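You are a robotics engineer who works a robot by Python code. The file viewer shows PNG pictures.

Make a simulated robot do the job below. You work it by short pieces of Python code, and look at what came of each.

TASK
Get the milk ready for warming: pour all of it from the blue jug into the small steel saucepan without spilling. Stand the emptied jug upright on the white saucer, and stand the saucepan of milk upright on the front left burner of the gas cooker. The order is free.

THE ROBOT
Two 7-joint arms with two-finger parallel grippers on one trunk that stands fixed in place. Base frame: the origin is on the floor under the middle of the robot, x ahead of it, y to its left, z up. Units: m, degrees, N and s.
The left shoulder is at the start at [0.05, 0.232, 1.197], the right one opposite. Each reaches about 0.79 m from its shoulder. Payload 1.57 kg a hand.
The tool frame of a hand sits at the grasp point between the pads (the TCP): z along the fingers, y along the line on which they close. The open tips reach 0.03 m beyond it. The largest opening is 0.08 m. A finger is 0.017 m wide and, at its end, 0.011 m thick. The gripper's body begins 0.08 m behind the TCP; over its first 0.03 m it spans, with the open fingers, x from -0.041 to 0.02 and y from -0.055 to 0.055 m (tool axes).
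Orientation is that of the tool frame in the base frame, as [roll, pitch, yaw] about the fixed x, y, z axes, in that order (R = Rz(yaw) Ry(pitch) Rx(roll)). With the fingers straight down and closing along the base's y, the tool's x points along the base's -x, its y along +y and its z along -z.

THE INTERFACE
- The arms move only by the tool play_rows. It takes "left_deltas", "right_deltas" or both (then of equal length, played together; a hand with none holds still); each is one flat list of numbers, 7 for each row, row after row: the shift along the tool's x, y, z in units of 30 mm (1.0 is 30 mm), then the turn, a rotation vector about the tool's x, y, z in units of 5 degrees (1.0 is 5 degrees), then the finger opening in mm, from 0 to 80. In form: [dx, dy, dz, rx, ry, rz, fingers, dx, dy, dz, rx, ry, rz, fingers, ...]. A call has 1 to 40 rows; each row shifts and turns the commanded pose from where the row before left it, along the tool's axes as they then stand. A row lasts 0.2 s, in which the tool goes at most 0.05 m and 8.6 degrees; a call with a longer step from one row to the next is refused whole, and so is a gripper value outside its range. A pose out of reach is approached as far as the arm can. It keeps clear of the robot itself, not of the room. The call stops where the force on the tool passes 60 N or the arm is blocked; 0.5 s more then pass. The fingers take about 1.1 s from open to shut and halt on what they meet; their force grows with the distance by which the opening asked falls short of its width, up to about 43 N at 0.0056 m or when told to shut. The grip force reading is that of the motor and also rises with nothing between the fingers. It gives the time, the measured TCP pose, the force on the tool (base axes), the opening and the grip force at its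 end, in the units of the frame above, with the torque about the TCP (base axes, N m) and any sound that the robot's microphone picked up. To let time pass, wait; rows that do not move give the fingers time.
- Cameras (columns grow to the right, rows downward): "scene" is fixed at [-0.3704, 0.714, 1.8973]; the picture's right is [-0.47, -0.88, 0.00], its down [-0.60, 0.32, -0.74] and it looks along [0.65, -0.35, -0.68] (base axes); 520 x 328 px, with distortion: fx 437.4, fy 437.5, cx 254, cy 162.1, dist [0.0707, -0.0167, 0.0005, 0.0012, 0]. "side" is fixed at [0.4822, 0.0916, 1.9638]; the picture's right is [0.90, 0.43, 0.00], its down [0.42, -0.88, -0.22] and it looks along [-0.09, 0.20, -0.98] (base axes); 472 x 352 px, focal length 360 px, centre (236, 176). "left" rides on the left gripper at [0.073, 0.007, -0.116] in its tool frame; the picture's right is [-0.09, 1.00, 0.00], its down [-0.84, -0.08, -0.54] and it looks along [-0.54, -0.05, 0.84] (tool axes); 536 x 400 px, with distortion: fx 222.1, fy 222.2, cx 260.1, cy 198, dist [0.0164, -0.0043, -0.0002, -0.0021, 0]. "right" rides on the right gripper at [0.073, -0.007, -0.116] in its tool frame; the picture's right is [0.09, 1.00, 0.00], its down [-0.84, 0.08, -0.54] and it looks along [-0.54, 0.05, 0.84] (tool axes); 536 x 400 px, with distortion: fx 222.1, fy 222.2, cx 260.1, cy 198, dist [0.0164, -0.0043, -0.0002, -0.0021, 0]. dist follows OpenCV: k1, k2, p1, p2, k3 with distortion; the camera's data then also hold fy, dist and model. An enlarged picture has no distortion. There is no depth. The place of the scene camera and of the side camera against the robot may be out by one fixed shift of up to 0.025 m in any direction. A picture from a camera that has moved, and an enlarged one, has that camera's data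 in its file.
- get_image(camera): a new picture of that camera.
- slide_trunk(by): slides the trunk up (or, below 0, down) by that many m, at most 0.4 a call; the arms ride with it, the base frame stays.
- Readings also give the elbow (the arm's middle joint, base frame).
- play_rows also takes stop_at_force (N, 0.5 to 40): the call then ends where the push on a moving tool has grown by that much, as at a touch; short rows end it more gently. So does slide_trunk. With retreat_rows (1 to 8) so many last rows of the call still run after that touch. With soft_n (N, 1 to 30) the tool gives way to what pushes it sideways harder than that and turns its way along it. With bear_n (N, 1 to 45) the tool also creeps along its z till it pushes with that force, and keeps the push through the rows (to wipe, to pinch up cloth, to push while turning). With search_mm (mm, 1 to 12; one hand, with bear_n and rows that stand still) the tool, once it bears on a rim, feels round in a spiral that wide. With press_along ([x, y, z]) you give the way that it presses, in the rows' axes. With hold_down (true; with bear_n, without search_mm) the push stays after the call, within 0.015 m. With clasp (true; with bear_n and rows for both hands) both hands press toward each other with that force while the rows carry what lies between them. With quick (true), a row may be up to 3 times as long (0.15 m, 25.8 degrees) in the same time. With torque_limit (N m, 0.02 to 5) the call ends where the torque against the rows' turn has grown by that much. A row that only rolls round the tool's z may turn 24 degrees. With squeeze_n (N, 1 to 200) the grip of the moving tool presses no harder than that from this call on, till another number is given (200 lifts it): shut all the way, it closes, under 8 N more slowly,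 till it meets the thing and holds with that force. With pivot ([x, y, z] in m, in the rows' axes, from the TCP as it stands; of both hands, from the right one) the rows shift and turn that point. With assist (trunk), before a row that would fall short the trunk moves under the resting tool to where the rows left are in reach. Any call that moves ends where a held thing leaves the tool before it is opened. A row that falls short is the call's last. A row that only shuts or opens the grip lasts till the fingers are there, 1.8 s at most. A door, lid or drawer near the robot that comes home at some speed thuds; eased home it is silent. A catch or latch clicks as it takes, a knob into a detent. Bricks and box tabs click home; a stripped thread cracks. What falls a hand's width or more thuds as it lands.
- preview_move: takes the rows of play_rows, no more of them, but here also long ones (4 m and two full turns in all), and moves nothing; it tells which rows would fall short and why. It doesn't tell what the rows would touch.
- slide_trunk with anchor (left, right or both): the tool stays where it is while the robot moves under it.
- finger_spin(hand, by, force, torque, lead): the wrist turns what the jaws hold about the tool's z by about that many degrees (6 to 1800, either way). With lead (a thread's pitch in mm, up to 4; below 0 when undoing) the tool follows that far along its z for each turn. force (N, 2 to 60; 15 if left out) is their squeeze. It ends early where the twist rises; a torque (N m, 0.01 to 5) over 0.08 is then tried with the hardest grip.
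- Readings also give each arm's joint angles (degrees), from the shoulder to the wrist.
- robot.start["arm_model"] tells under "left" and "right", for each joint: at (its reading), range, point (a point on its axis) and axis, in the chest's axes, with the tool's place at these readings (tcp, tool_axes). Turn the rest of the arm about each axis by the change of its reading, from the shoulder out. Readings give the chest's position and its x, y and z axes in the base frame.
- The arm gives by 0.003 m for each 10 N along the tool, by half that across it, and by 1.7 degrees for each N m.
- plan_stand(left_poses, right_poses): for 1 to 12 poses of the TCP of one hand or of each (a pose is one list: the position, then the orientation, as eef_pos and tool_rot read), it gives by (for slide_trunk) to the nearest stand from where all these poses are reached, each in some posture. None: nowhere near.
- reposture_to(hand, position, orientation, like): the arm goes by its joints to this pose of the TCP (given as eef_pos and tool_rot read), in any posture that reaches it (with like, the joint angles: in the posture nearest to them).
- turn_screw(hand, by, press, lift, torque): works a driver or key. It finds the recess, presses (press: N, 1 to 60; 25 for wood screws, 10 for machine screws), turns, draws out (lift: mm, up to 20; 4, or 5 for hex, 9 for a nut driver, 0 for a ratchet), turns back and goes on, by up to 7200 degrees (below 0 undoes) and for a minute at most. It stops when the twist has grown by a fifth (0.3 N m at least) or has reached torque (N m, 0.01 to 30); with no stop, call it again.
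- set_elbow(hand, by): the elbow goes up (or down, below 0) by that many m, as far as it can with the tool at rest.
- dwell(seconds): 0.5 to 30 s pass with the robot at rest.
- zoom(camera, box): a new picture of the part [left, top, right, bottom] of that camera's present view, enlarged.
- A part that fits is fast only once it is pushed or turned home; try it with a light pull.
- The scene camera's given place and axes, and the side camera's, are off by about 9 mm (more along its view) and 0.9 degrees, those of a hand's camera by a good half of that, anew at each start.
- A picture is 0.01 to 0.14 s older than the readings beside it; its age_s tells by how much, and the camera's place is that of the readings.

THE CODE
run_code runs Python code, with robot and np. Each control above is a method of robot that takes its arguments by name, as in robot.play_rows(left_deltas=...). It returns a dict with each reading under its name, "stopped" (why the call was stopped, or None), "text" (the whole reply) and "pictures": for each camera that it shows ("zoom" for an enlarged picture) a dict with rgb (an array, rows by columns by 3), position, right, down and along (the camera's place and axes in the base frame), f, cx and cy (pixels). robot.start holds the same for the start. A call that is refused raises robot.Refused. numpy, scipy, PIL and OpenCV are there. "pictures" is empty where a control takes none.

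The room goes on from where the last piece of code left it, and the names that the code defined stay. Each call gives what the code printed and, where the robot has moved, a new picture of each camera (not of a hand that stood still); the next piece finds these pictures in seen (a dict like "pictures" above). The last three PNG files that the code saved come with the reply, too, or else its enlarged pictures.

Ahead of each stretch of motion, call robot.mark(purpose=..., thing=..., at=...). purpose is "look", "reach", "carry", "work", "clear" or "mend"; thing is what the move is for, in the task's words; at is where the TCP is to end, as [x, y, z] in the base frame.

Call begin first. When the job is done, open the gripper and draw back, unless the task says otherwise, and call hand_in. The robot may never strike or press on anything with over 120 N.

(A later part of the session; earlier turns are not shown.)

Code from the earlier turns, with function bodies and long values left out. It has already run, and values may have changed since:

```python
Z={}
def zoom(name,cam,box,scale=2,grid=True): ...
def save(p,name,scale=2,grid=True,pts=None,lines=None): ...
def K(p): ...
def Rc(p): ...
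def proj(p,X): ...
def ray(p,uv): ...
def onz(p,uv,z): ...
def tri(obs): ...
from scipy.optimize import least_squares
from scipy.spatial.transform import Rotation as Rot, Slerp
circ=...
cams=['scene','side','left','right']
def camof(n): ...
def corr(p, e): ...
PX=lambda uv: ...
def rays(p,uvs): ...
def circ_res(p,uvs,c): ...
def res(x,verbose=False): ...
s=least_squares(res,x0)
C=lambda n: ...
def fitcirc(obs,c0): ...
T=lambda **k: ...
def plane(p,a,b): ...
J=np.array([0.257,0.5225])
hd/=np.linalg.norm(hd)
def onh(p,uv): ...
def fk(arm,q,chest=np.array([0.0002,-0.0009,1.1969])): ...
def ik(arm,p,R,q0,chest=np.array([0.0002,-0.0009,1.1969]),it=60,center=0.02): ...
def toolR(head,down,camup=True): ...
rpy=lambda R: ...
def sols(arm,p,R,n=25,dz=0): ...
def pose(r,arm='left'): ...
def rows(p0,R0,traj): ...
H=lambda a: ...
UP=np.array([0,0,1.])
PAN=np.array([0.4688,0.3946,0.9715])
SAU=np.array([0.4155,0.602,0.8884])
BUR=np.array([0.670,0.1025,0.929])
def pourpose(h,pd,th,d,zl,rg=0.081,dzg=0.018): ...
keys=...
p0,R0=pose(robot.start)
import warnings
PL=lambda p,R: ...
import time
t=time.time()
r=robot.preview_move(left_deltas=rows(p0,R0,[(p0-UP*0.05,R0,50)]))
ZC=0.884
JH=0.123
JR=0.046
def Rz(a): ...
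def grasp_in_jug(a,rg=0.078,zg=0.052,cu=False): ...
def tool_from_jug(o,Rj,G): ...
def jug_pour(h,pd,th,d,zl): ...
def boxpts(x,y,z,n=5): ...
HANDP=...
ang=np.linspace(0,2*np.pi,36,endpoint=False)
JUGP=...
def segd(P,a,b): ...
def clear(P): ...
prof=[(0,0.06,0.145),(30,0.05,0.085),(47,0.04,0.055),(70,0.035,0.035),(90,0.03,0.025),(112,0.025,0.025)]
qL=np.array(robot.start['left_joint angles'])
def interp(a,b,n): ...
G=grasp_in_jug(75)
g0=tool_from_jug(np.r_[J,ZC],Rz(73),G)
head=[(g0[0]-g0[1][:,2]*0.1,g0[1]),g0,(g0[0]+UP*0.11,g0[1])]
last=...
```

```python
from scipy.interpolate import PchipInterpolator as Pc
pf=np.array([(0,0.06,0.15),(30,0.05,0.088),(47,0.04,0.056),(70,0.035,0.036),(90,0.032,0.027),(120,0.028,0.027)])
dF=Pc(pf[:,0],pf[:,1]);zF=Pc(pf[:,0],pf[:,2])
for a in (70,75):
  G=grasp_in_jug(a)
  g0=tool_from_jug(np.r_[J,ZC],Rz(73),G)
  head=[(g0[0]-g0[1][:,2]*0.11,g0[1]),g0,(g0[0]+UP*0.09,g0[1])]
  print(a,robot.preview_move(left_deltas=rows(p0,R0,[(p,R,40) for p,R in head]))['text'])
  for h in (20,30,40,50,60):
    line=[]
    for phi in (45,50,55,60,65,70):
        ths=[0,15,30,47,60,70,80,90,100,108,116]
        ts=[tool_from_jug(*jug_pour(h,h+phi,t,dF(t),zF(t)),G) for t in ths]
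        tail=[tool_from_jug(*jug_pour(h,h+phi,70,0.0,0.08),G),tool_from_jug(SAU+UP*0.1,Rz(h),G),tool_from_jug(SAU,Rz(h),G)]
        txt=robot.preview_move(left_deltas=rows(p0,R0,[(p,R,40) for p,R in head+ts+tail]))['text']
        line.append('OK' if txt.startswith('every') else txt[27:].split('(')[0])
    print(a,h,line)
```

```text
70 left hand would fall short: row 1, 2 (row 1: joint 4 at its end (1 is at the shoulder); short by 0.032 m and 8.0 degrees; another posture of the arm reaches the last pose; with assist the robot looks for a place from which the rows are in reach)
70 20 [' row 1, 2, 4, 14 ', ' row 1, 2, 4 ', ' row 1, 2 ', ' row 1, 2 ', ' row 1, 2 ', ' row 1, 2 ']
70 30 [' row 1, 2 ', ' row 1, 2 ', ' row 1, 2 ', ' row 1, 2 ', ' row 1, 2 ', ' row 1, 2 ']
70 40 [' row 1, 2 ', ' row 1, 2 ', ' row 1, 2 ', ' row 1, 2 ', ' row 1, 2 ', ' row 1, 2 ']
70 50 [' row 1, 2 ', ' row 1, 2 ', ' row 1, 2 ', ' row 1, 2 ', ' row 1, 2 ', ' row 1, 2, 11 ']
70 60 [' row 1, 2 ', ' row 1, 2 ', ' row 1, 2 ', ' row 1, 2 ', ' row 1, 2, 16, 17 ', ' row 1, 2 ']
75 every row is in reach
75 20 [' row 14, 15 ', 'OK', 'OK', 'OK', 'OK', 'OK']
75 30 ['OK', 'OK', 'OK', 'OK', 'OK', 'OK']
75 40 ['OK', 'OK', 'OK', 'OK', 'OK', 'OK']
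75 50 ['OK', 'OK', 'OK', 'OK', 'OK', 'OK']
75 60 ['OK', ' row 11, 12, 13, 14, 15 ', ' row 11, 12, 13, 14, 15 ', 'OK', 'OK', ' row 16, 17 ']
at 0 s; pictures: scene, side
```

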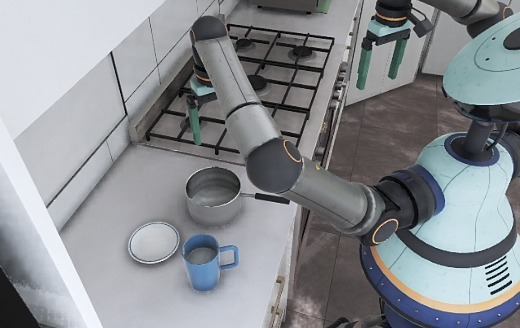

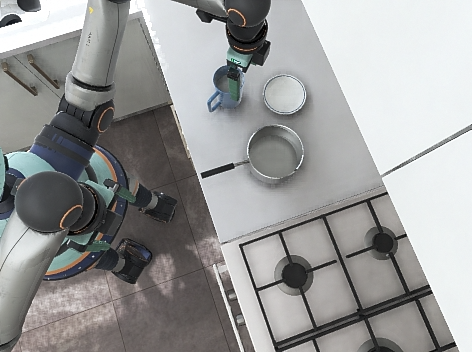

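```python
from scipy.interpolate import CubicSpline
from scipy.spatial.transform import RotationSpline
def ease(t,k=0.3):
    # smooth trapezoid speed profile
    u=np.linspace(0,1,1001);v=np.minimum(1,np.minimum(u,1-u)/k);v=np.sin(v*np.pi/2)**2;s=np.cumsum(v);s=(s-s[0])/(s[-1]-s[0]);return np.interp(t,u,s)
def path(W,n,k=0.3):
    P=np.array([w[0] for w in W]);RR=Rot.from_matrix([w[1] for w in W])
    L=np.r_[0,np.cumsum([max(np.linalg.norm(P[i+1]-P[i]),0.25*(RR[i].inv()*RR[i+1]).magnitude(),1e-4) for i in range(len(W)-1)])];L/=L[-1]
    s=np.clip(ease(np.linspace(0,1,n+1)[1:],k),0,1);fp=Pc(L,P);fr=Slerp(L,RR)
    return [(fp(t),fr(t).as_matrix()) for t in s]
CUR={a:pose(robot.start,a) for a in('left','right')}
def mkrows(arm,tr,g):
    gs=g if np.ndim(g) else [g]*len(tr)
    return rows(*CUR[arm],[(p,R,float(x)) for (p,R),x in zip(tr,gs)])
def check(arm,tr,g=40):
    rw=mkrows(arm,tr,g);a=np.array(rw).reshape(-1,7)
    t=robot.preview_move(**{arm+'_deltas':rw})['text']
    print(len(tr),'rows, max step %.3f m %.1f deg;'%(np.linalg.norm(a[:,:3],axis=1).max()*.03,np.linalg.norm(a[:,3:6],axis=1).max()*5),t)
    return t.startswith('every')
def go(arm,tr,g,**kw):
    global last
    last=robot.play_rows(**{arm+'_deltas':mkrows(arm,tr,g)},**kw)
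    p,R=pose(last,arm);CUR[arm]=(p,R)
    print('stopped:',last['stopped'],'| err',(p-tr[-1][0]),np.degrees(Rot.from_matrix(R@tr[-1][1].T).as_rotvec()).round(1))
    print('\n'.join(l for l in last['text'].split('\n') if not l.startswith('right' if arm=='left' else 'left') and not l.startswith('chest axes')))
    return last
lst=lambda p:[round(float(v),4) for v in p]
G=grasp_in_jug(77,rg=0.079)
g0=tool_from_jug(np.r_[J,ZC],Rz(73),G)
pre=(g0[0]-g0[1][:,2]*0.11,g0[1])
tr=path([CUR['left'],(pre[0]+np.array([0.012,-0.003,0.07]),interp(CUR['left'],pre,10)[7][1]),pre],15)
if check('left',tr):
    robot.mark(purpose='reach',thing='blue jug',at=lst(g0[0]))
    go('left',tr,np.maximum(44,80-6*np.arange(1,16)))
```

```text
15 rows, max step 0.028 m 7.2 deg; every row is in reach
stopped: None | err [ 0.0019 -0.0003 -0.0004] [ 0.2  0.  -0.1]
clock: 3.4
left_eef_pos: [0.2286, 0.423, 1.0428]
left_tool_rot: [179.9, 13.2, -107.1]
left_force: [-0.2, 0.9, -0.2]
left_ft_torque: [-0.01, 0.0, -0.02]
left_opening: 0.0438
left_gripper_force: 0.1
left_joint angles: [33.7, 129.0, -38.1, 142.3, 98.4, -69.4, 102.3]
left_elbow: [-0.0354, 0.4673, 1.3515]
left joints allow a turn about the tool's z of: [270.0, -70.0]
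trunk travel left (down, up): [-0.365, 0.077]
chest position: [0.0002, -0.0009, 1.197]
at 3 s; pictures: scene, left, side
```

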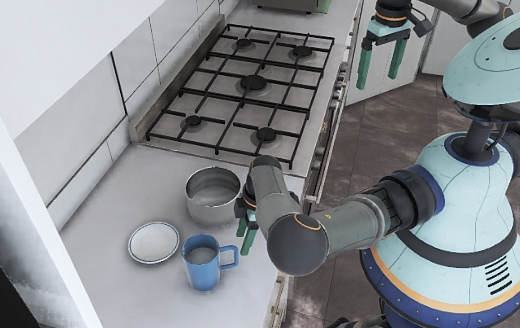

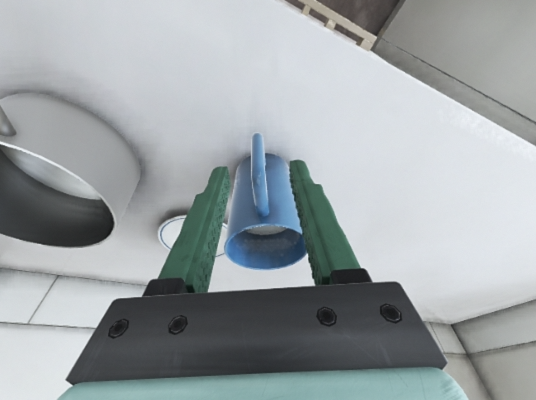

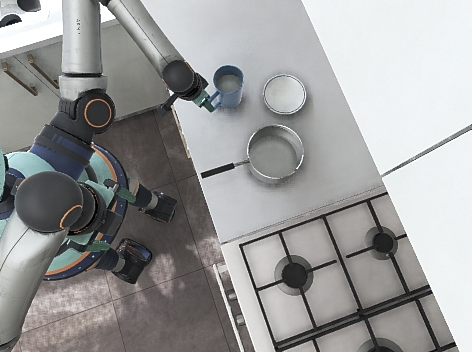

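```python
def ring(c,r,n=48): a=np.linspace(0,2*np.pi,n,endpoint=False); return np.c_[c[0]+r*np.cos(a),c[1]+r*np.sin(a),np.full(n,c[2])]
HPROF=[(0.046,0.9927),(0.06,0.9927),(0.076,0.9927),(0.0837,0.9869),(0.0867,0.975),(0.0867,0.95),(0.0865,0.928),(0.0833,0.9175),(0.0766,0.9143),(0.044,0.9145)]
def fingerpts(arm,op):
    p,R=CUR[arm];return np.array([[x,s*(op/2+t),0.03] for x in(-.0085,.0085) for s in(-1,1) for t in(0,0.011)])@R.T+p
mp=np.vstack([ring([*J,1.0073],0.0459),ring([*J,0.8848],0.0398),[np.r_[J+hd*r,z] for r,z in HPROF],fingerpts('left',0.0438),ring(PAN,0.0817)])
for n,box in (('j2_left',[190,120,340,280]),('j2_scene',[175,200,285,295]),('j2_side',[175,55,255,125])):
    zoom(n,camof(n),box); save(C(n),n,pts=mp)
```

```text
at 3 s; pictures: j2_left.png, j2_scene.png, j2_side.png
```

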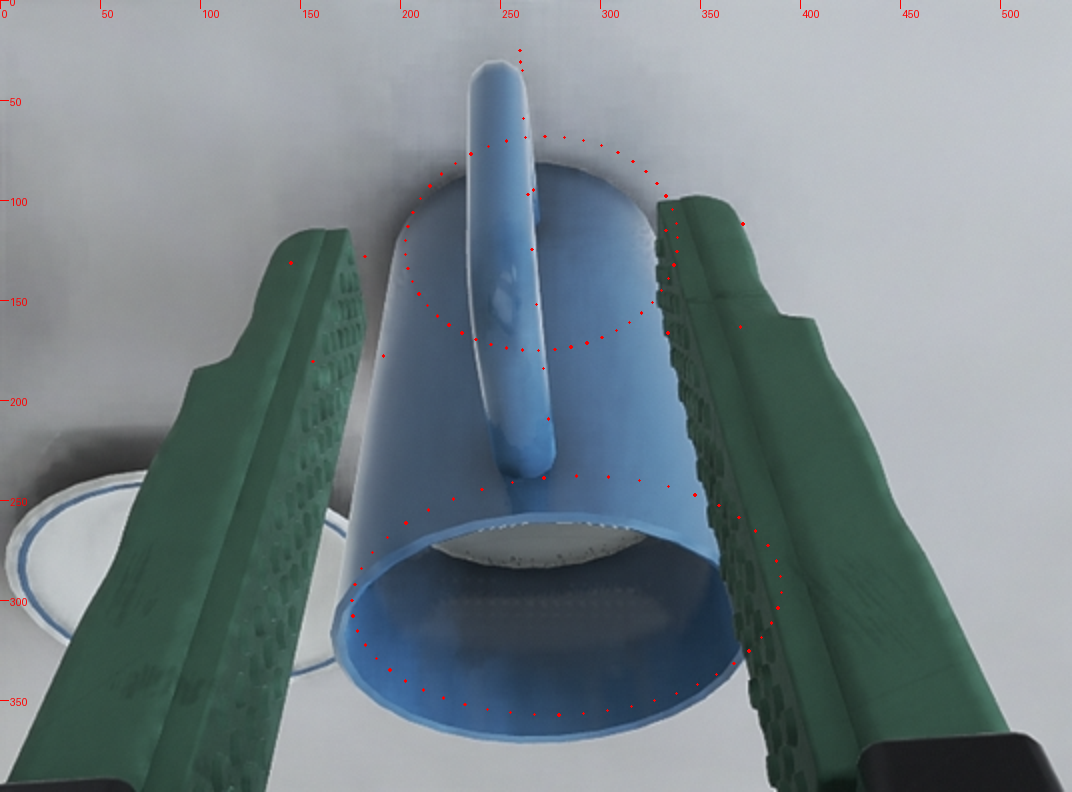

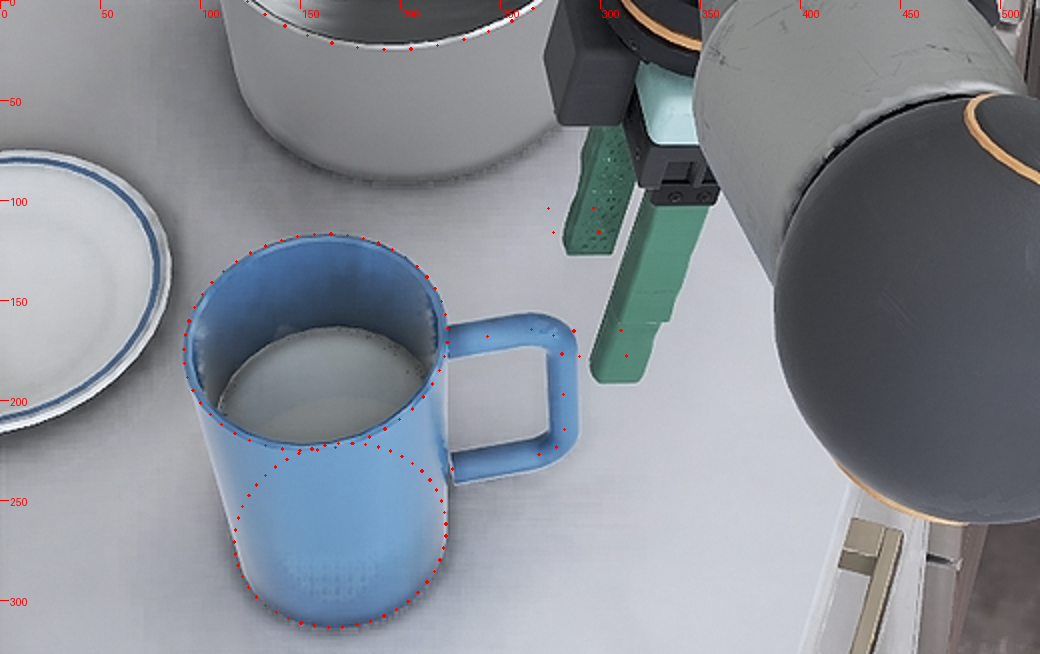

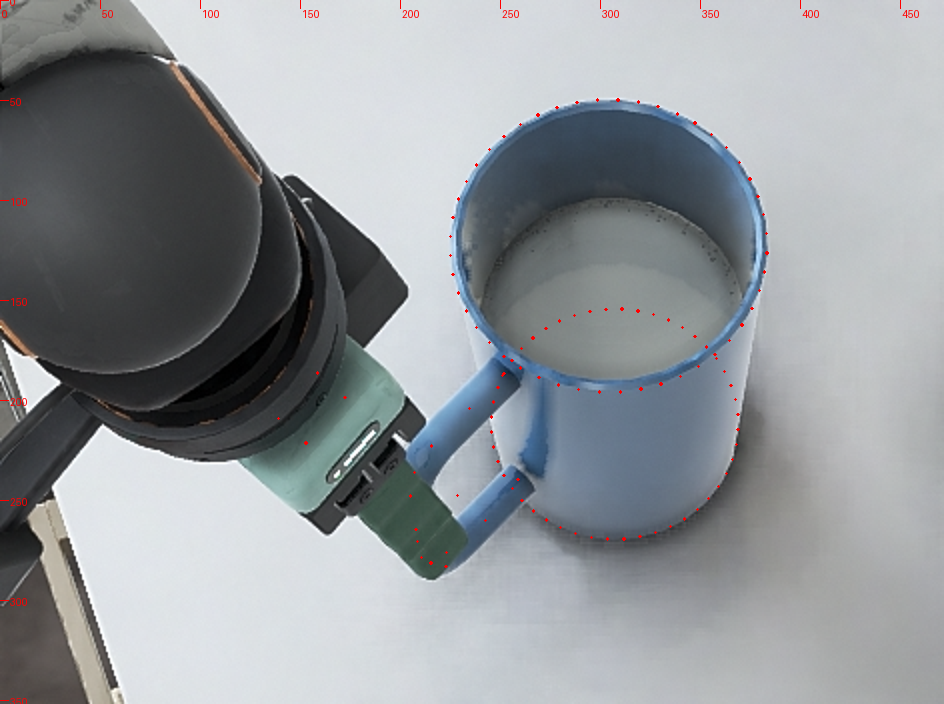

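```python
circ['jug']['j2_left']=[(332,635),(345,595),(380,562),(440,530),(500,515),(555,512),(620,519),(680,540),(715,563),(735,675),(690,710),(620,734),(530,743),(460,737),(400,716),(350,678)]
circ['jug']['j2_side']=[(453,240),(468,182),(505,137),(555,108),(612,100),(670,113),(720,145),(755,195),(767,250),(752,310),(715,357),(660,385),(605,391),(550,378),(470,310)]
circ['jugb']={'jug_scene':[(350,522),(380,555),(420,573),(460,578),(510,570),(555,545),(590,505)],'jug_left':[(322,310),(314,380),(318,440),(330,487),(352,528),(380,562)],'jug_right':[(330,166),(290,174),(240,200),(135,297),(108,345),(95,405),(100,455),(118,485)],'sau_side':[(190,487),(240,503),(290,493),(325,465)],'j2_left':[(403,222),(425,197),(460,175),(545,163),(590,174),(630,200),(650,228)]}
TIPS=[('j2_left',CUR['left'],0.0438,1,-1,(347,229)),('j2_left',CUR['left'],0.0438,1,1,(658,202)),
('pan_left',pose(robot.start),0.0802,1,-1,(425,561)),('pan_left',pose(robot.start),0.0802,-1,-1,(455,680)),
('j2_scene',CUR['left'],0.0438,-1,-1,(567,254)),('j2_scene',CUR['left'],0.0438,1,-1,(612,254)),
('hob_right',pose(robot.start,'right'),0.0799,1,1,(815,15)),('hob_right',pose(robot.start,'right'),0.0799,-1,1,(790,132))]
def res2(x,verbose=False):
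    r=list(res(x[:-2],verbose));w,zt=x[-2:];r+=[(w-.0085)/.001,(zt-.03)/.001]
    EE={c:x[6*i:6*i+6] for i,c in enumerate(cams)}
    for n,(p,R),op,sx,sy,uv in TIPS:
        X=p+R@np.array([sx*w,sy*op/2,zt]);c=corr(Z[n],EE[camof(n)]);e=(proj(c,X)-PX(uv))/c['f']*((X-c['position'])@c['along']);r+=list(e/0.0006)
        if verbose:print(n,e)
    if verbose: print(w,zt)
    return np.array(r)
x1=np.r_[s.x[:36],[.257,.523,.885,.04],s.x[36:],.0085,.03]
s2=least_squares(res2,x1);res2(s2.x,True)
E={c:s2.x[6*i:6*i+6] for i,c in enumerate(cams)}
print(np.sqrt(np.diag(np.linalg.inv(s2.jac.T@s2.jac)))[24:40])
print('handle top corner',T(jug_scene=(742,203),jug_left=(105,197),jug_right=(325,258),sau_side=(78,447)))
print('handle bottom corner',T(jug_scene=(742,345),jug_left=(90,240),jug_right=(110,226),sau_side=(90,518),j2_left=(497,85)))
```

```text
jug [0.261  0.5233 1.0182 0.045 ]
    jug_scene 0.0005
    jug_left 0.0002
    jug_right 0.0005
    sau_side 0.0006
    j2_left 0.0009
    j2_side 0.0005
pan [0.4688 0.3973 0.9821 0.0803]
    pan_scene 0.0008
    pan_left 0.0008
    pan_right 0.0013
    pan_side 0.0005
sau [0.4171 0.601  0.9144 0.0628]
    sau_scene 0.0003
    sau_left 0.0002
    sau_right 0.0003
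    sau_side 0.0003
jugb [0.2611 0.5241 0.8975 0.0389]
    jug_scene 0.0003
    jug_left 0.0002
    jug_right 0.0003
    sau_side 0.0008
    j2_left 0.0002
hend [0.3115 0.2415 0.9867] [0.0004 0.0004 0.0004 0.0004]
hstart [0.3798 0.309  0.9796] [0.0002 0.0006 0.0003 0.0001]
G1 [0.4917 0.1177 0.9358] [0.0004 0.0007 0.0003]
G2 [0.6705 0.2954 0.9349] [0.0017 0.0011 0.0012]
G3 [0.5831 0.0258 0.9367] [0.0009 0.0003 0.0014]
G4 [0.7696 0.3912 0.9362] [0.0004 0.0011 0.0014]
G5 [0.846  0.4734 0.9359] [0.0005 0.0005]
G6 [0.7509 0.1943 0.9363] [0.0003 0.0004 0.0002]
G7 [0.773  0.2164 0.9364] [0.0004 0.0006 0.0013]
G8 [ 0.6849 -0.0783  0.9359] [0.001  0.0006 0.0007]
scene [-0.0105 -0.0028  0.0267] [-0.4099  0.5379  0.2631]
side [ 0.003   0.0027 -0.0048] [-0.3348  0.2696  0.1995]
left [ 0.0005  0.0011 -0.0015] [0.1155 0.0354 0.3593]
right [0.0065 0.0053 0.0027] [0.2406 0.0862 0.2358]
j2_left [0.0005 0.0009]
j2_left [-0.0011  0.0008]
pan_left [ 0.0003 -0.0009]
pan_left [0.0007 0.    ]
j2_scene [-0.0001 -0.    ]
j2_scene [ 0.0001 -0.0002]
hob_right [-0.0003 -0.0005]
hob_right [-0.0005  0.0002]
0.008375039286360022 0.02952580034909563
[0.0005 0.0005 0.0009 0.0001 0.0006 0.0007 0.0012 0.0002 0.0008 0.001
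 0.0013 0.0002 0.0006 0.0008 0.0014 0.0004]
handle top corner (array([0.2367, 0.4444, 0.9982]), [0.0007, 0.0004, 0.0015, 0.0015])
handle bottom corner (array([0.2367, 0.4453, 0.933 ]), [0.001, 0.0018, 0.001, 0.0011, 0.0006])
at 3 s; pictures: none, as the robot has not moved
```

```python
J=np.array([0.261,0.5237]); hd=np.array([0.2367,0.4448])-J; hd/=np.linalg.norm(hd); print(hd,np.degrees(np.arctan2(-hd[1],-hd[0])))
nh=np.array([-hd[1],hd[0],0])
HPROF=[onh(C('jug_scene'),PX(uv)) for uv in [(605,216),(660,207),(710,199),(738,207),(749,230),(751,280),(751,325),(742,348),(720,358),(610,376)]];print(np.array(HPROF))
print('milk',fitcirc({'jug_scene':[(313,300),(335,255),(380,216),(420,200),(465,195),(520,207),(560,235),(578,260)],'jug_left':[(450,115),(530,55),(630,27),(720,50),(790,110),(830,185),(845,280),(835,380),(800,470),(750,540),(700,582),(640,613),(575,628),(500,615)],'jug_right':[(735,270),(738,320),(715,400),(680,455),(630,510),(570,555),(490,586)]},[.257,.522,.95,.04]))
print('pan base',fitcirc({'pan_scene':[(135,480),(175,532),(240,568),(320,582),(400,570),(470,535),(525,480)],'pan_left':[(580,315),(640,262),(740,235),(830,256),(900,315)],'pan_right':[(245,510),(260,435),(310,365),(350,332),(430,290),(510,277),(560,286)],'pan_side':[(430,470),(470,525),(540,565),(610,576),(690,558),(740,528)]},[.468,.394,.88,.08]))
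print('saucer well',fitcirc({'sau_scene':[(350,365),(385,285),(450,235),(540,215),(630,240),(680,320),(650,405),(570,465),(480,482),(390,455)],'sau_left':[(320,430),(350,320),(430,238),(550,205),(650,238),(703,340),(685,450),(620,535),(480,595),(370,555)],'sau_right':[(290,490),(330,370),(450,270),(590,232),(680,262),(705,330),(660,445),(550,545),(420,588),(320,560)]},[.415,.6,.89,.04]))
PAN=np.array([0.4688,0.3973,0.9821])
mp=np.vstack([ring([*J,1.0182],0.045),ring([*J,0.8975],0.0389),[np.r_[J+hd*r,z] for r,z in HPROF],fingerpts('left',0.0438),ring(PAN,0.0803),ring([0.4171,0.601,0.9144],0.0628)])
save(C('j2_left'),'j2_left',pts=mp)
zoom('p2_left','left',[0,80,200,260]);save(C('p2_left'),'p2_left',pts=mp)
```

```text
[-0.2943 -0.9557] 72.88196358287126
[[0.0452 1.0037]
 [0.0605 1.0037]
 [0.0744 1.0036]
 [0.0821 0.9978]
 [0.0849 0.9863]
 [0.0849 0.9624]
 [0.0843 0.9405]
 [0.0814 0.9298]
 [0.0749 0.9267]
 [0.0428 0.9271]]
milk (array([0.261 , 0.5238, 0.972 , 0.0391]), np.float64(0.0003))
pan base (array([0.4686, 0.3969, 0.8992, 0.0772]), np.float64(0.0009))
saucer well (array([0.4169, 0.6013, 0.9022, 0.0435]), np.float64(0.0006))
at 3 s; pictures: j2_left.png, p2_left.png
```

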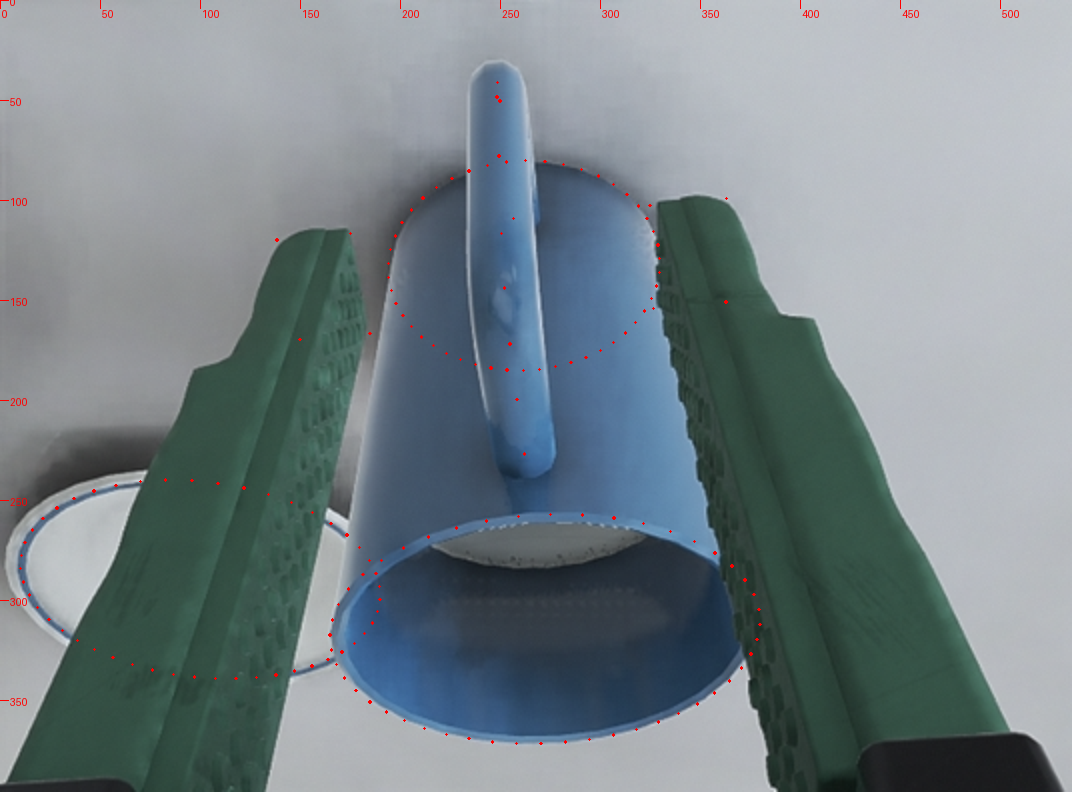

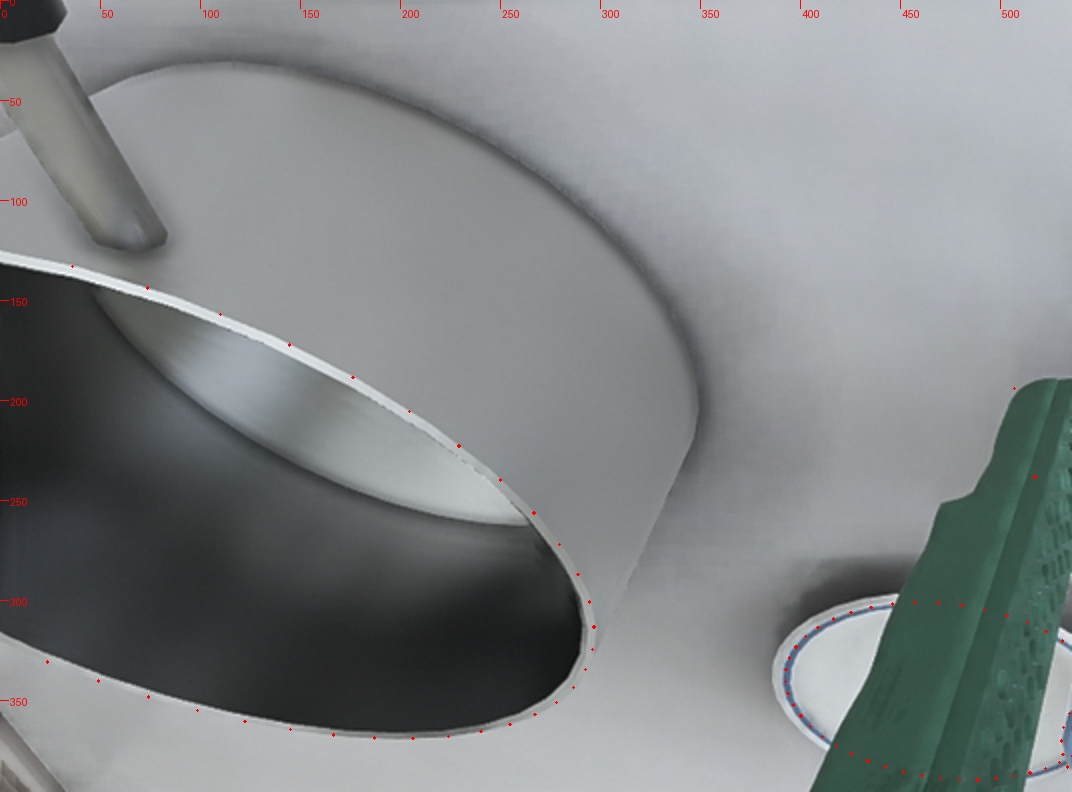

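```python
ZC=0.897;JH=0.121;JR=0.045;SAU=np.array([0.417,0.6015,0.9022])
G=grasp_in_jug(77,rg=0.078)
g0=tool_from_jug(np.r_[J,ZC],Rz(72.9),G);print(g0[0])
tr=path([CUR['left'],g0],8,0.4)
if check('left',tr): go('left',tr,[44,44,44,38,32,32,32,32])
mp=np.vstack([[np.r_[J+hd*r,z] for r,z in HPROF],fingerpts('left',last['left_opening'])])
for n,box in (('j3_left',[170,130,350,310]),('j3_scene',[175,200,285,295])):
    zoom(n,camof(n),box); save(C(n),n,pts=mp)
```

```text
[0.2381 0.4491 0.949 ]
8 rows, max step 0.020 m 0.0 deg; every row is in reach
stopped: None | err [-0.0005  0.0009 -0.0007] [ 0.  -0.3  0. ]
clock: 5.3
left_eef_pos: [0.2376, 0.45, 0.9483]
left_tool_rot: [-179.7, 13.1, -107.0]
left_force: [0.8, -0.5, -0.2]
left_ft_torque: [0.01, -0.03, -0.01]
left_opening: 0.0316
left_gripper_force: 0.0
left_joint angles: [24.8, 118.4, -52.5, 137.3, 75.9, -58.2, 109.7]
left_elbow: [0.0086, 0.4976, 1.3182]
left joints allow a turn about the tool's z of: [290.0, -60.0]
trunk travel left (down, up): [-0.365, 0.077]
chest position: [0.0002, -0.0009, 1.197]
at 5 s; pictures: scene, left, side, j3_left.png, j3_scene.png
```

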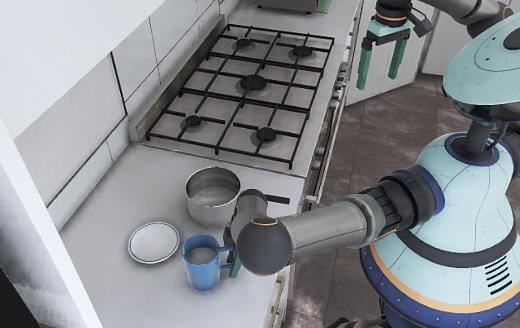

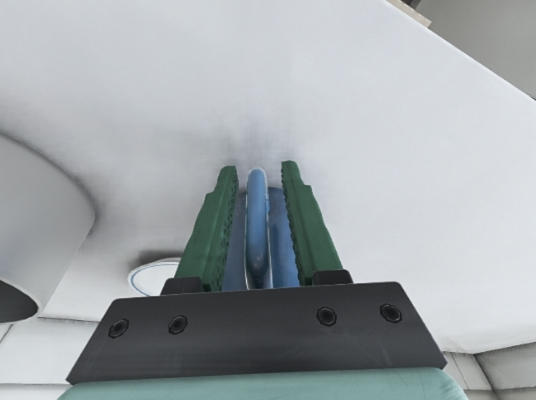

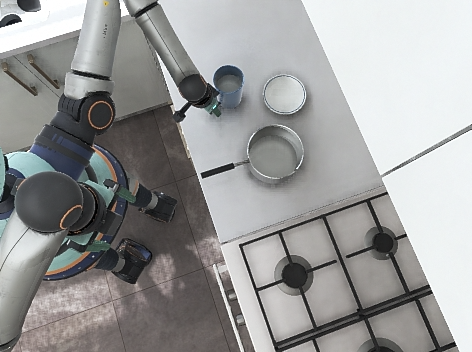

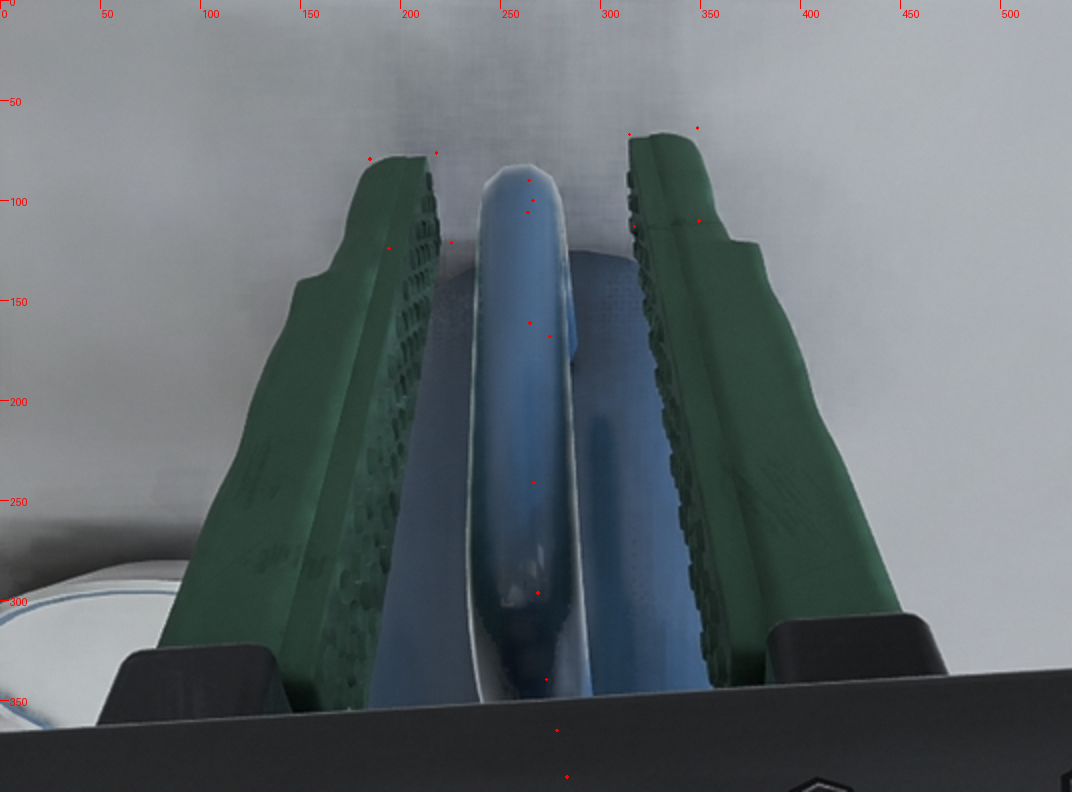

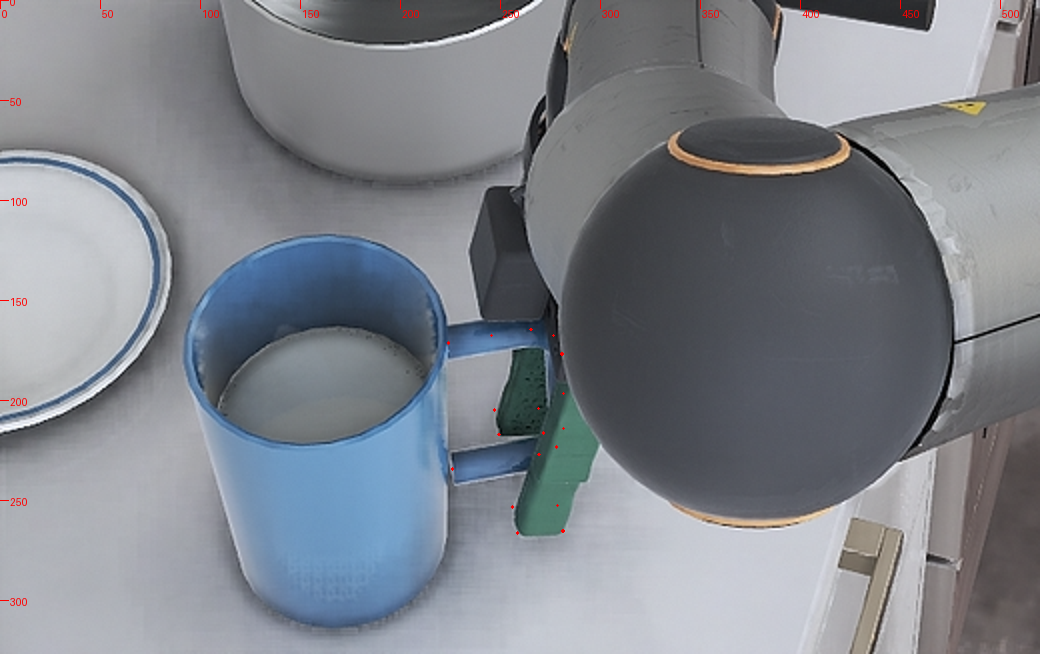

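```python
go('left',[CUR['left']],0)
Pg,Rg=CUR['left']
Rj0=Rz(72.9);G=(Rj0.T@(Pg-np.r_[J,ZC]),Rj0.T@Rg)
if 0.006<last['left_opening']<0.018:
    robot.mark(purpose='carry',thing='blue jug',at=lst(tool_from_jug(*jug_pour(38,93,30,dF(30),zF(30)),G)[0]))
    tr=path([CUR['left'],(Pg+np.array([0.008,0,0.04]),Rg)],7,0.5)
    if check('left',tr,0): go('left',tr,0)
def jug_now(): 
    p,R=CUR['left'];Rj=R@G[1].T;return p-Rj@G[0],Rj
JM=np.vstack([ring([0,0,JH],JR),ring([0,0,0],0.0389),[[-r,0,z-ZC] for r,z in HPROF]])
o,Rj=jug_now()
for n,box in (('j4_left',[170,130,350,310]),('j4_scene',[165,190,275,295]),('j4_side',[185,45,265,115])):
    zoom(n,camof(n),box); save(C(n),n,pts=JM@Rj.T+o)
```

```text
stopped: None | err [ 0.0002 -0.001   0.001 ] [-0.   0.2 -0.2]
clock: 6.1
left_eef_pos: [0.2378, 0.449, 0.9493]
left_tool_rot: [-179.9, 13.0, -107.2]
left_force: [0.2, 0.2, -0.1]
left_mean force: [0.05, -0.24, 0.33]
left_ft_torque: [0.02, 0.2, -0.01]
left_opening: 0.0119
left_gripper_force: 43.1
left_joint angles: [24.7, 118.4, -52.2, 137.3, 76.2, -58.6, 109.6]
left_elbow: [0.0086, 0.4976, 1.3182]
left joints allow a turn about the tool's z of: [290.0, -60.0]
trunk travel left (down, up): [-0.365, 0.077]
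chest position: [0.0002, -0.0009, 1.197]
7 rows, max step 0.011 m 0.0 deg; every row is in reach
stopped: None | err [-0.0002  0.0004 -0.0016] [-0.3 -0.1  0.1]
clock: 8.1
left_eef_pos: [0.2456, 0.4494, 0.9877]
left_tool_rot: [-179.7, 12.7, -107.1]
left_force: [0.4, -0.3, -5.7]
left_ft_torque: [-0.42, 0.09, 0.03]
left_opening: 0.0119
left_gripper_force: 43.2
left_joint angles: [27.8, 121.9, -46.2, 136.8, 86.4, -62.8, 103.9]
left_elbow: [-0.0024, 0.4883, 1.3325]
left joints allow a turn about the tool's z of: [270.0, -60.0]
trunk travel left (down, up): [-0.365, 0.077]
chest position: [0.0005, -0.0004, 1.197]
at 8 s; pictures: scene, left, side, j4_left.png, j4_scene.png, j4_side.png
```

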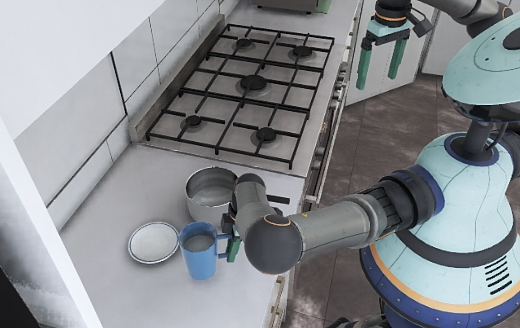

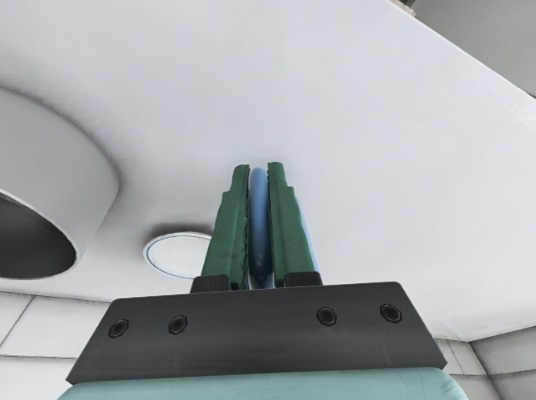

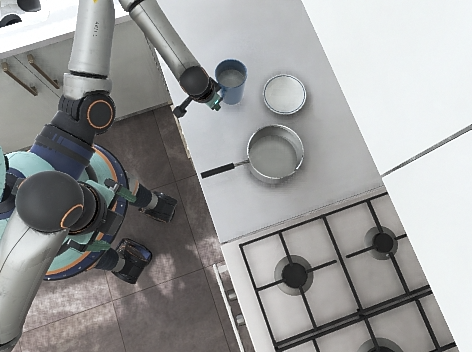

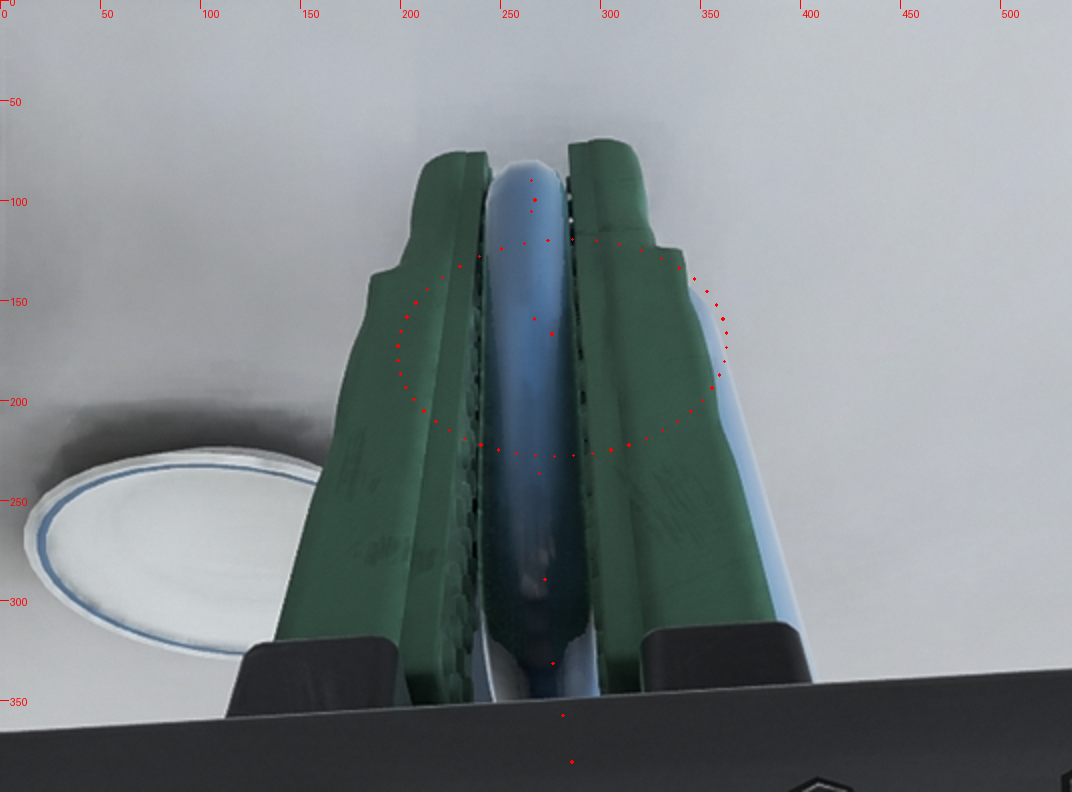

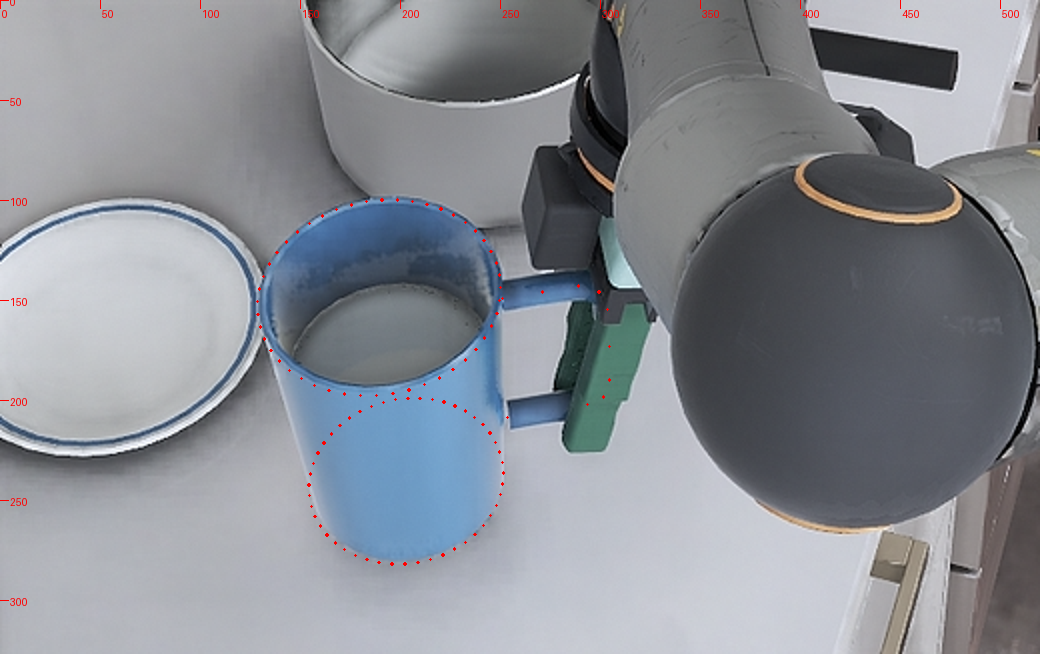

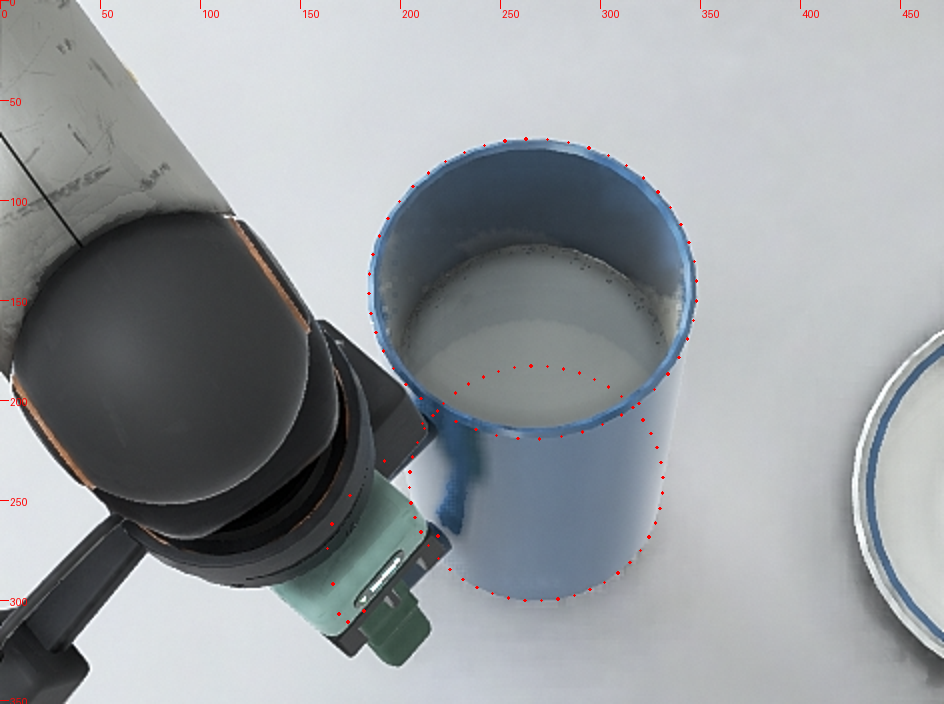

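```python
def clear(P):
    r=np.linalg.norm(P[:,:2]-PAN[:2],axis=1)
    d1=np.hypot(r-0.0795,np.maximum(P[:,2]-PAN[2],0))
    d2=segd(P,np.array([0.412,0.341,0.976]),np.array([0.3115,0.2415,0.9867]))-0.009
    return min(d1.min(),d2.min(),(P[:,2]-ZC).min())
def jug_of(p,R): Rj=R@G[1].T;return p-Rj@G[0],Rj
def clr(tr):
    print(' hand',np.array([clear(HANDP@R.T+p) for p,R in tr]).round(3))
    print(' jug',np.array([clear(JUGP@jug_of(p,R)[1].T+jug_of(p,R)[0]) for p,R in tr]).round(3))
def PP(t,h=38,phi=55): return tool_from_jug(*jug_pour(h,h+phi,t,dF(t),zF(t)),G)
def carryW(h,phi):
    w2=tool_from_jug(np.array([0.425,0.345,1.012]),Rot.from_rotvec(np.cross(UP,H(h+phi))*np.radians(8)).as_matrix()@Rz(h+9),G)
    return [CUR['left'],tool_from_jug(np.array([0.325,0.475,1.003]),Rz(64),G),w2,PP(28,h,phi)]
for h in (30,38,46):
  for phi in (50,55,60):
    tr=carryW(h,phi)[1:]+[PP(t,h,phi) for t in range(35,117,5)]+[PP(t,h,phi) for t in (100,85)]+[tool_from_jug(*jug_pour(h,h+phi,60,-0.03,0.11),G),tool_from_jug(SAU+UP*0.1,Rz(h),G),tool_from_jug(SAU,Rz(h),G)]
    print(h,phi,end=' ');check('left',tr,0)
trC=path(carryW(38,55),22,0.35);check('left',trC,0);clr(trC)
clr([PP(t) for t in range(30,117,5)])
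```

```text
30 50 25 rows, max step 0.251 m 60.0 deg; every row is in reach
30 55 25 rows, max step 0.252 m 60.0 deg; every row is in reach
30 60 25 rows, max step 0.254 m 60.0 deg; every row is in reach
38 50 25 rows, max step 0.252 m 60.0 deg; every row is in reach
38 55 25 rows, max step 0.253 m 60.0 deg; every row is in reach
38 60 25 rows, max step 0.255 m 60.0 deg; every row is in reach
46 50 25 rows, max step 0.252 m 60.0 deg; every row is in reach
46 55 25 rows, max step 0.254 m 60.0 deg; every row is in reach
46 60 25 rows, max step 0.255 m 60.0 deg; every row is in reach
22 rows, max step 0.024 m 5.2 deg; every row is in reach
 hand [0.059 0.061 0.067 0.076 0.09  0.095 0.088 0.08  0.073 0.069 0.057 0.051
 0.051 0.049 0.044 0.044 0.049 0.054 0.059 0.062 0.063 0.063]
 jug [0.038 0.04  0.046 0.055 0.069 0.079 0.063 0.047 0.032 0.027 0.027 0.026
 0.026 0.026 0.017 0.01  0.001 0.011 0.017 0.021 0.022 0.022]
 hand [0.064 0.064 0.064 0.065 0.066 0.067 0.069 0.071 0.072 0.069 0.065 0.061
 0.059 0.057 0.052 0.044 0.036 0.028]
 jug [0.022 0.021 0.019 0.017 0.017 0.017 0.018 0.02  0.021 0.022 0.023 0.025
 0.029 0.033 0.036 0.04  0.044 0.047]
at 8 s; pictures: scene, side
```

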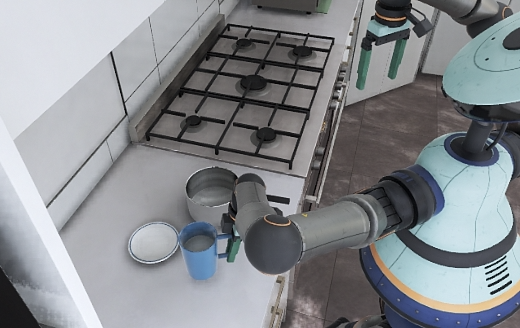

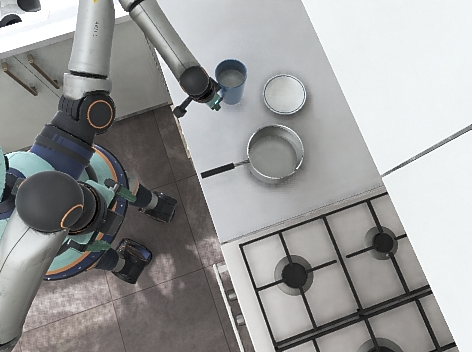

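```python
pf=np.array([(0,0.07,0.155),(28,0.054,0.100),(47,0.042,0.059),(70,0.036,0.038),(90,0.032,0.028),(120,0.026,0.028)])
dF=Pc(pf[:,0],pf[:,1]);zF=Pc(pf[:,0],pf[:,2])
W=carryW(38,55)
W[2]=tool_from_jug(np.array([0.41,0.365,1.022]),Rot.from_rotvec(np.cross(UP,H(93))*np.radians(4)).as_matrix()@Rz(50),G)
W.insert(3,tool_from_jug(np.array([0.458,0.29,1.02]),Rot.from_rotvec(np.cross(UP,H(93))*np.radians(17)).as_matrix()@Rz(42),G))
trC=path(W,24,0.38);ok=check('left',trC,0);clr(trC)
if ok and min(clear(JUGP@jug_of(p,R)[1].T+jug_of(p,R)[0]) for p,R in trC)>0.018:
    go('left',trC,0)
    o,Rj=jug_now()
    def look(tag,X,cs=('scene','side'),w=55,pts=None):
        for c in cs:
            u,v=proj(corr(robot.start['pictures'][c],E[c]),X);n=tag+'_'+c
            zoom(n,c,[int(u-w),int(v-w*.8),int(u+w),int(v+w*.8)]);save(C(n),n,pts=pts)
    look('j5',PAN+np.array([0,-0.05,0.03]),pts=JM@Rj.T+o)
```

```text
24 rows, max step 0.024 m 5.0 deg; every row is in reach
 hand [0.059 0.061 0.064 0.071 0.081 0.094 0.092 0.085 0.079 0.074 0.071 0.06
 0.056 0.057 0.058 0.058 0.063 0.067 0.068 0.069 0.069 0.069 0.069 0.069]
 jug [0.038 0.039 0.043 0.05  0.06  0.073 0.075 0.059 0.044 0.033 0.032 0.034
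 0.035 0.037 0.036 0.03  0.029 0.022 0.02  0.025 0.028 0.028 0.029 0.029]
stopped: None | err [ 0.0007  0.0003 -0.0006] [0.4 0.  0.1]
clock: 13.2
left_eef_pos: [0.4141, 0.229, 1.0629]
left_tool_rot: [-157.5, -3.4, -140.1]
left_force: [-0.1, -0.3, -5.7]
left_ft_torque: [-0.18, 0.34, -0.02]
left_opening: 0.0119
left_gripper_force: 43.2
left_joint angles: [-34.8, 122.0, 35.3, 118.0, 118.5, -53.0, 81.4]
left_elbow: [0.1587, 0.4738, 1.3233]
left joints allow a turn about the tool's z of: [260.0, -120.0]
trunk travel left (down, up): [-0.365, 0.077]
chest position: [0.0006, -0.0006, 1.197]
at 13 s; pictures: scene, left, side, j5_scene.png, j5_side.png
```

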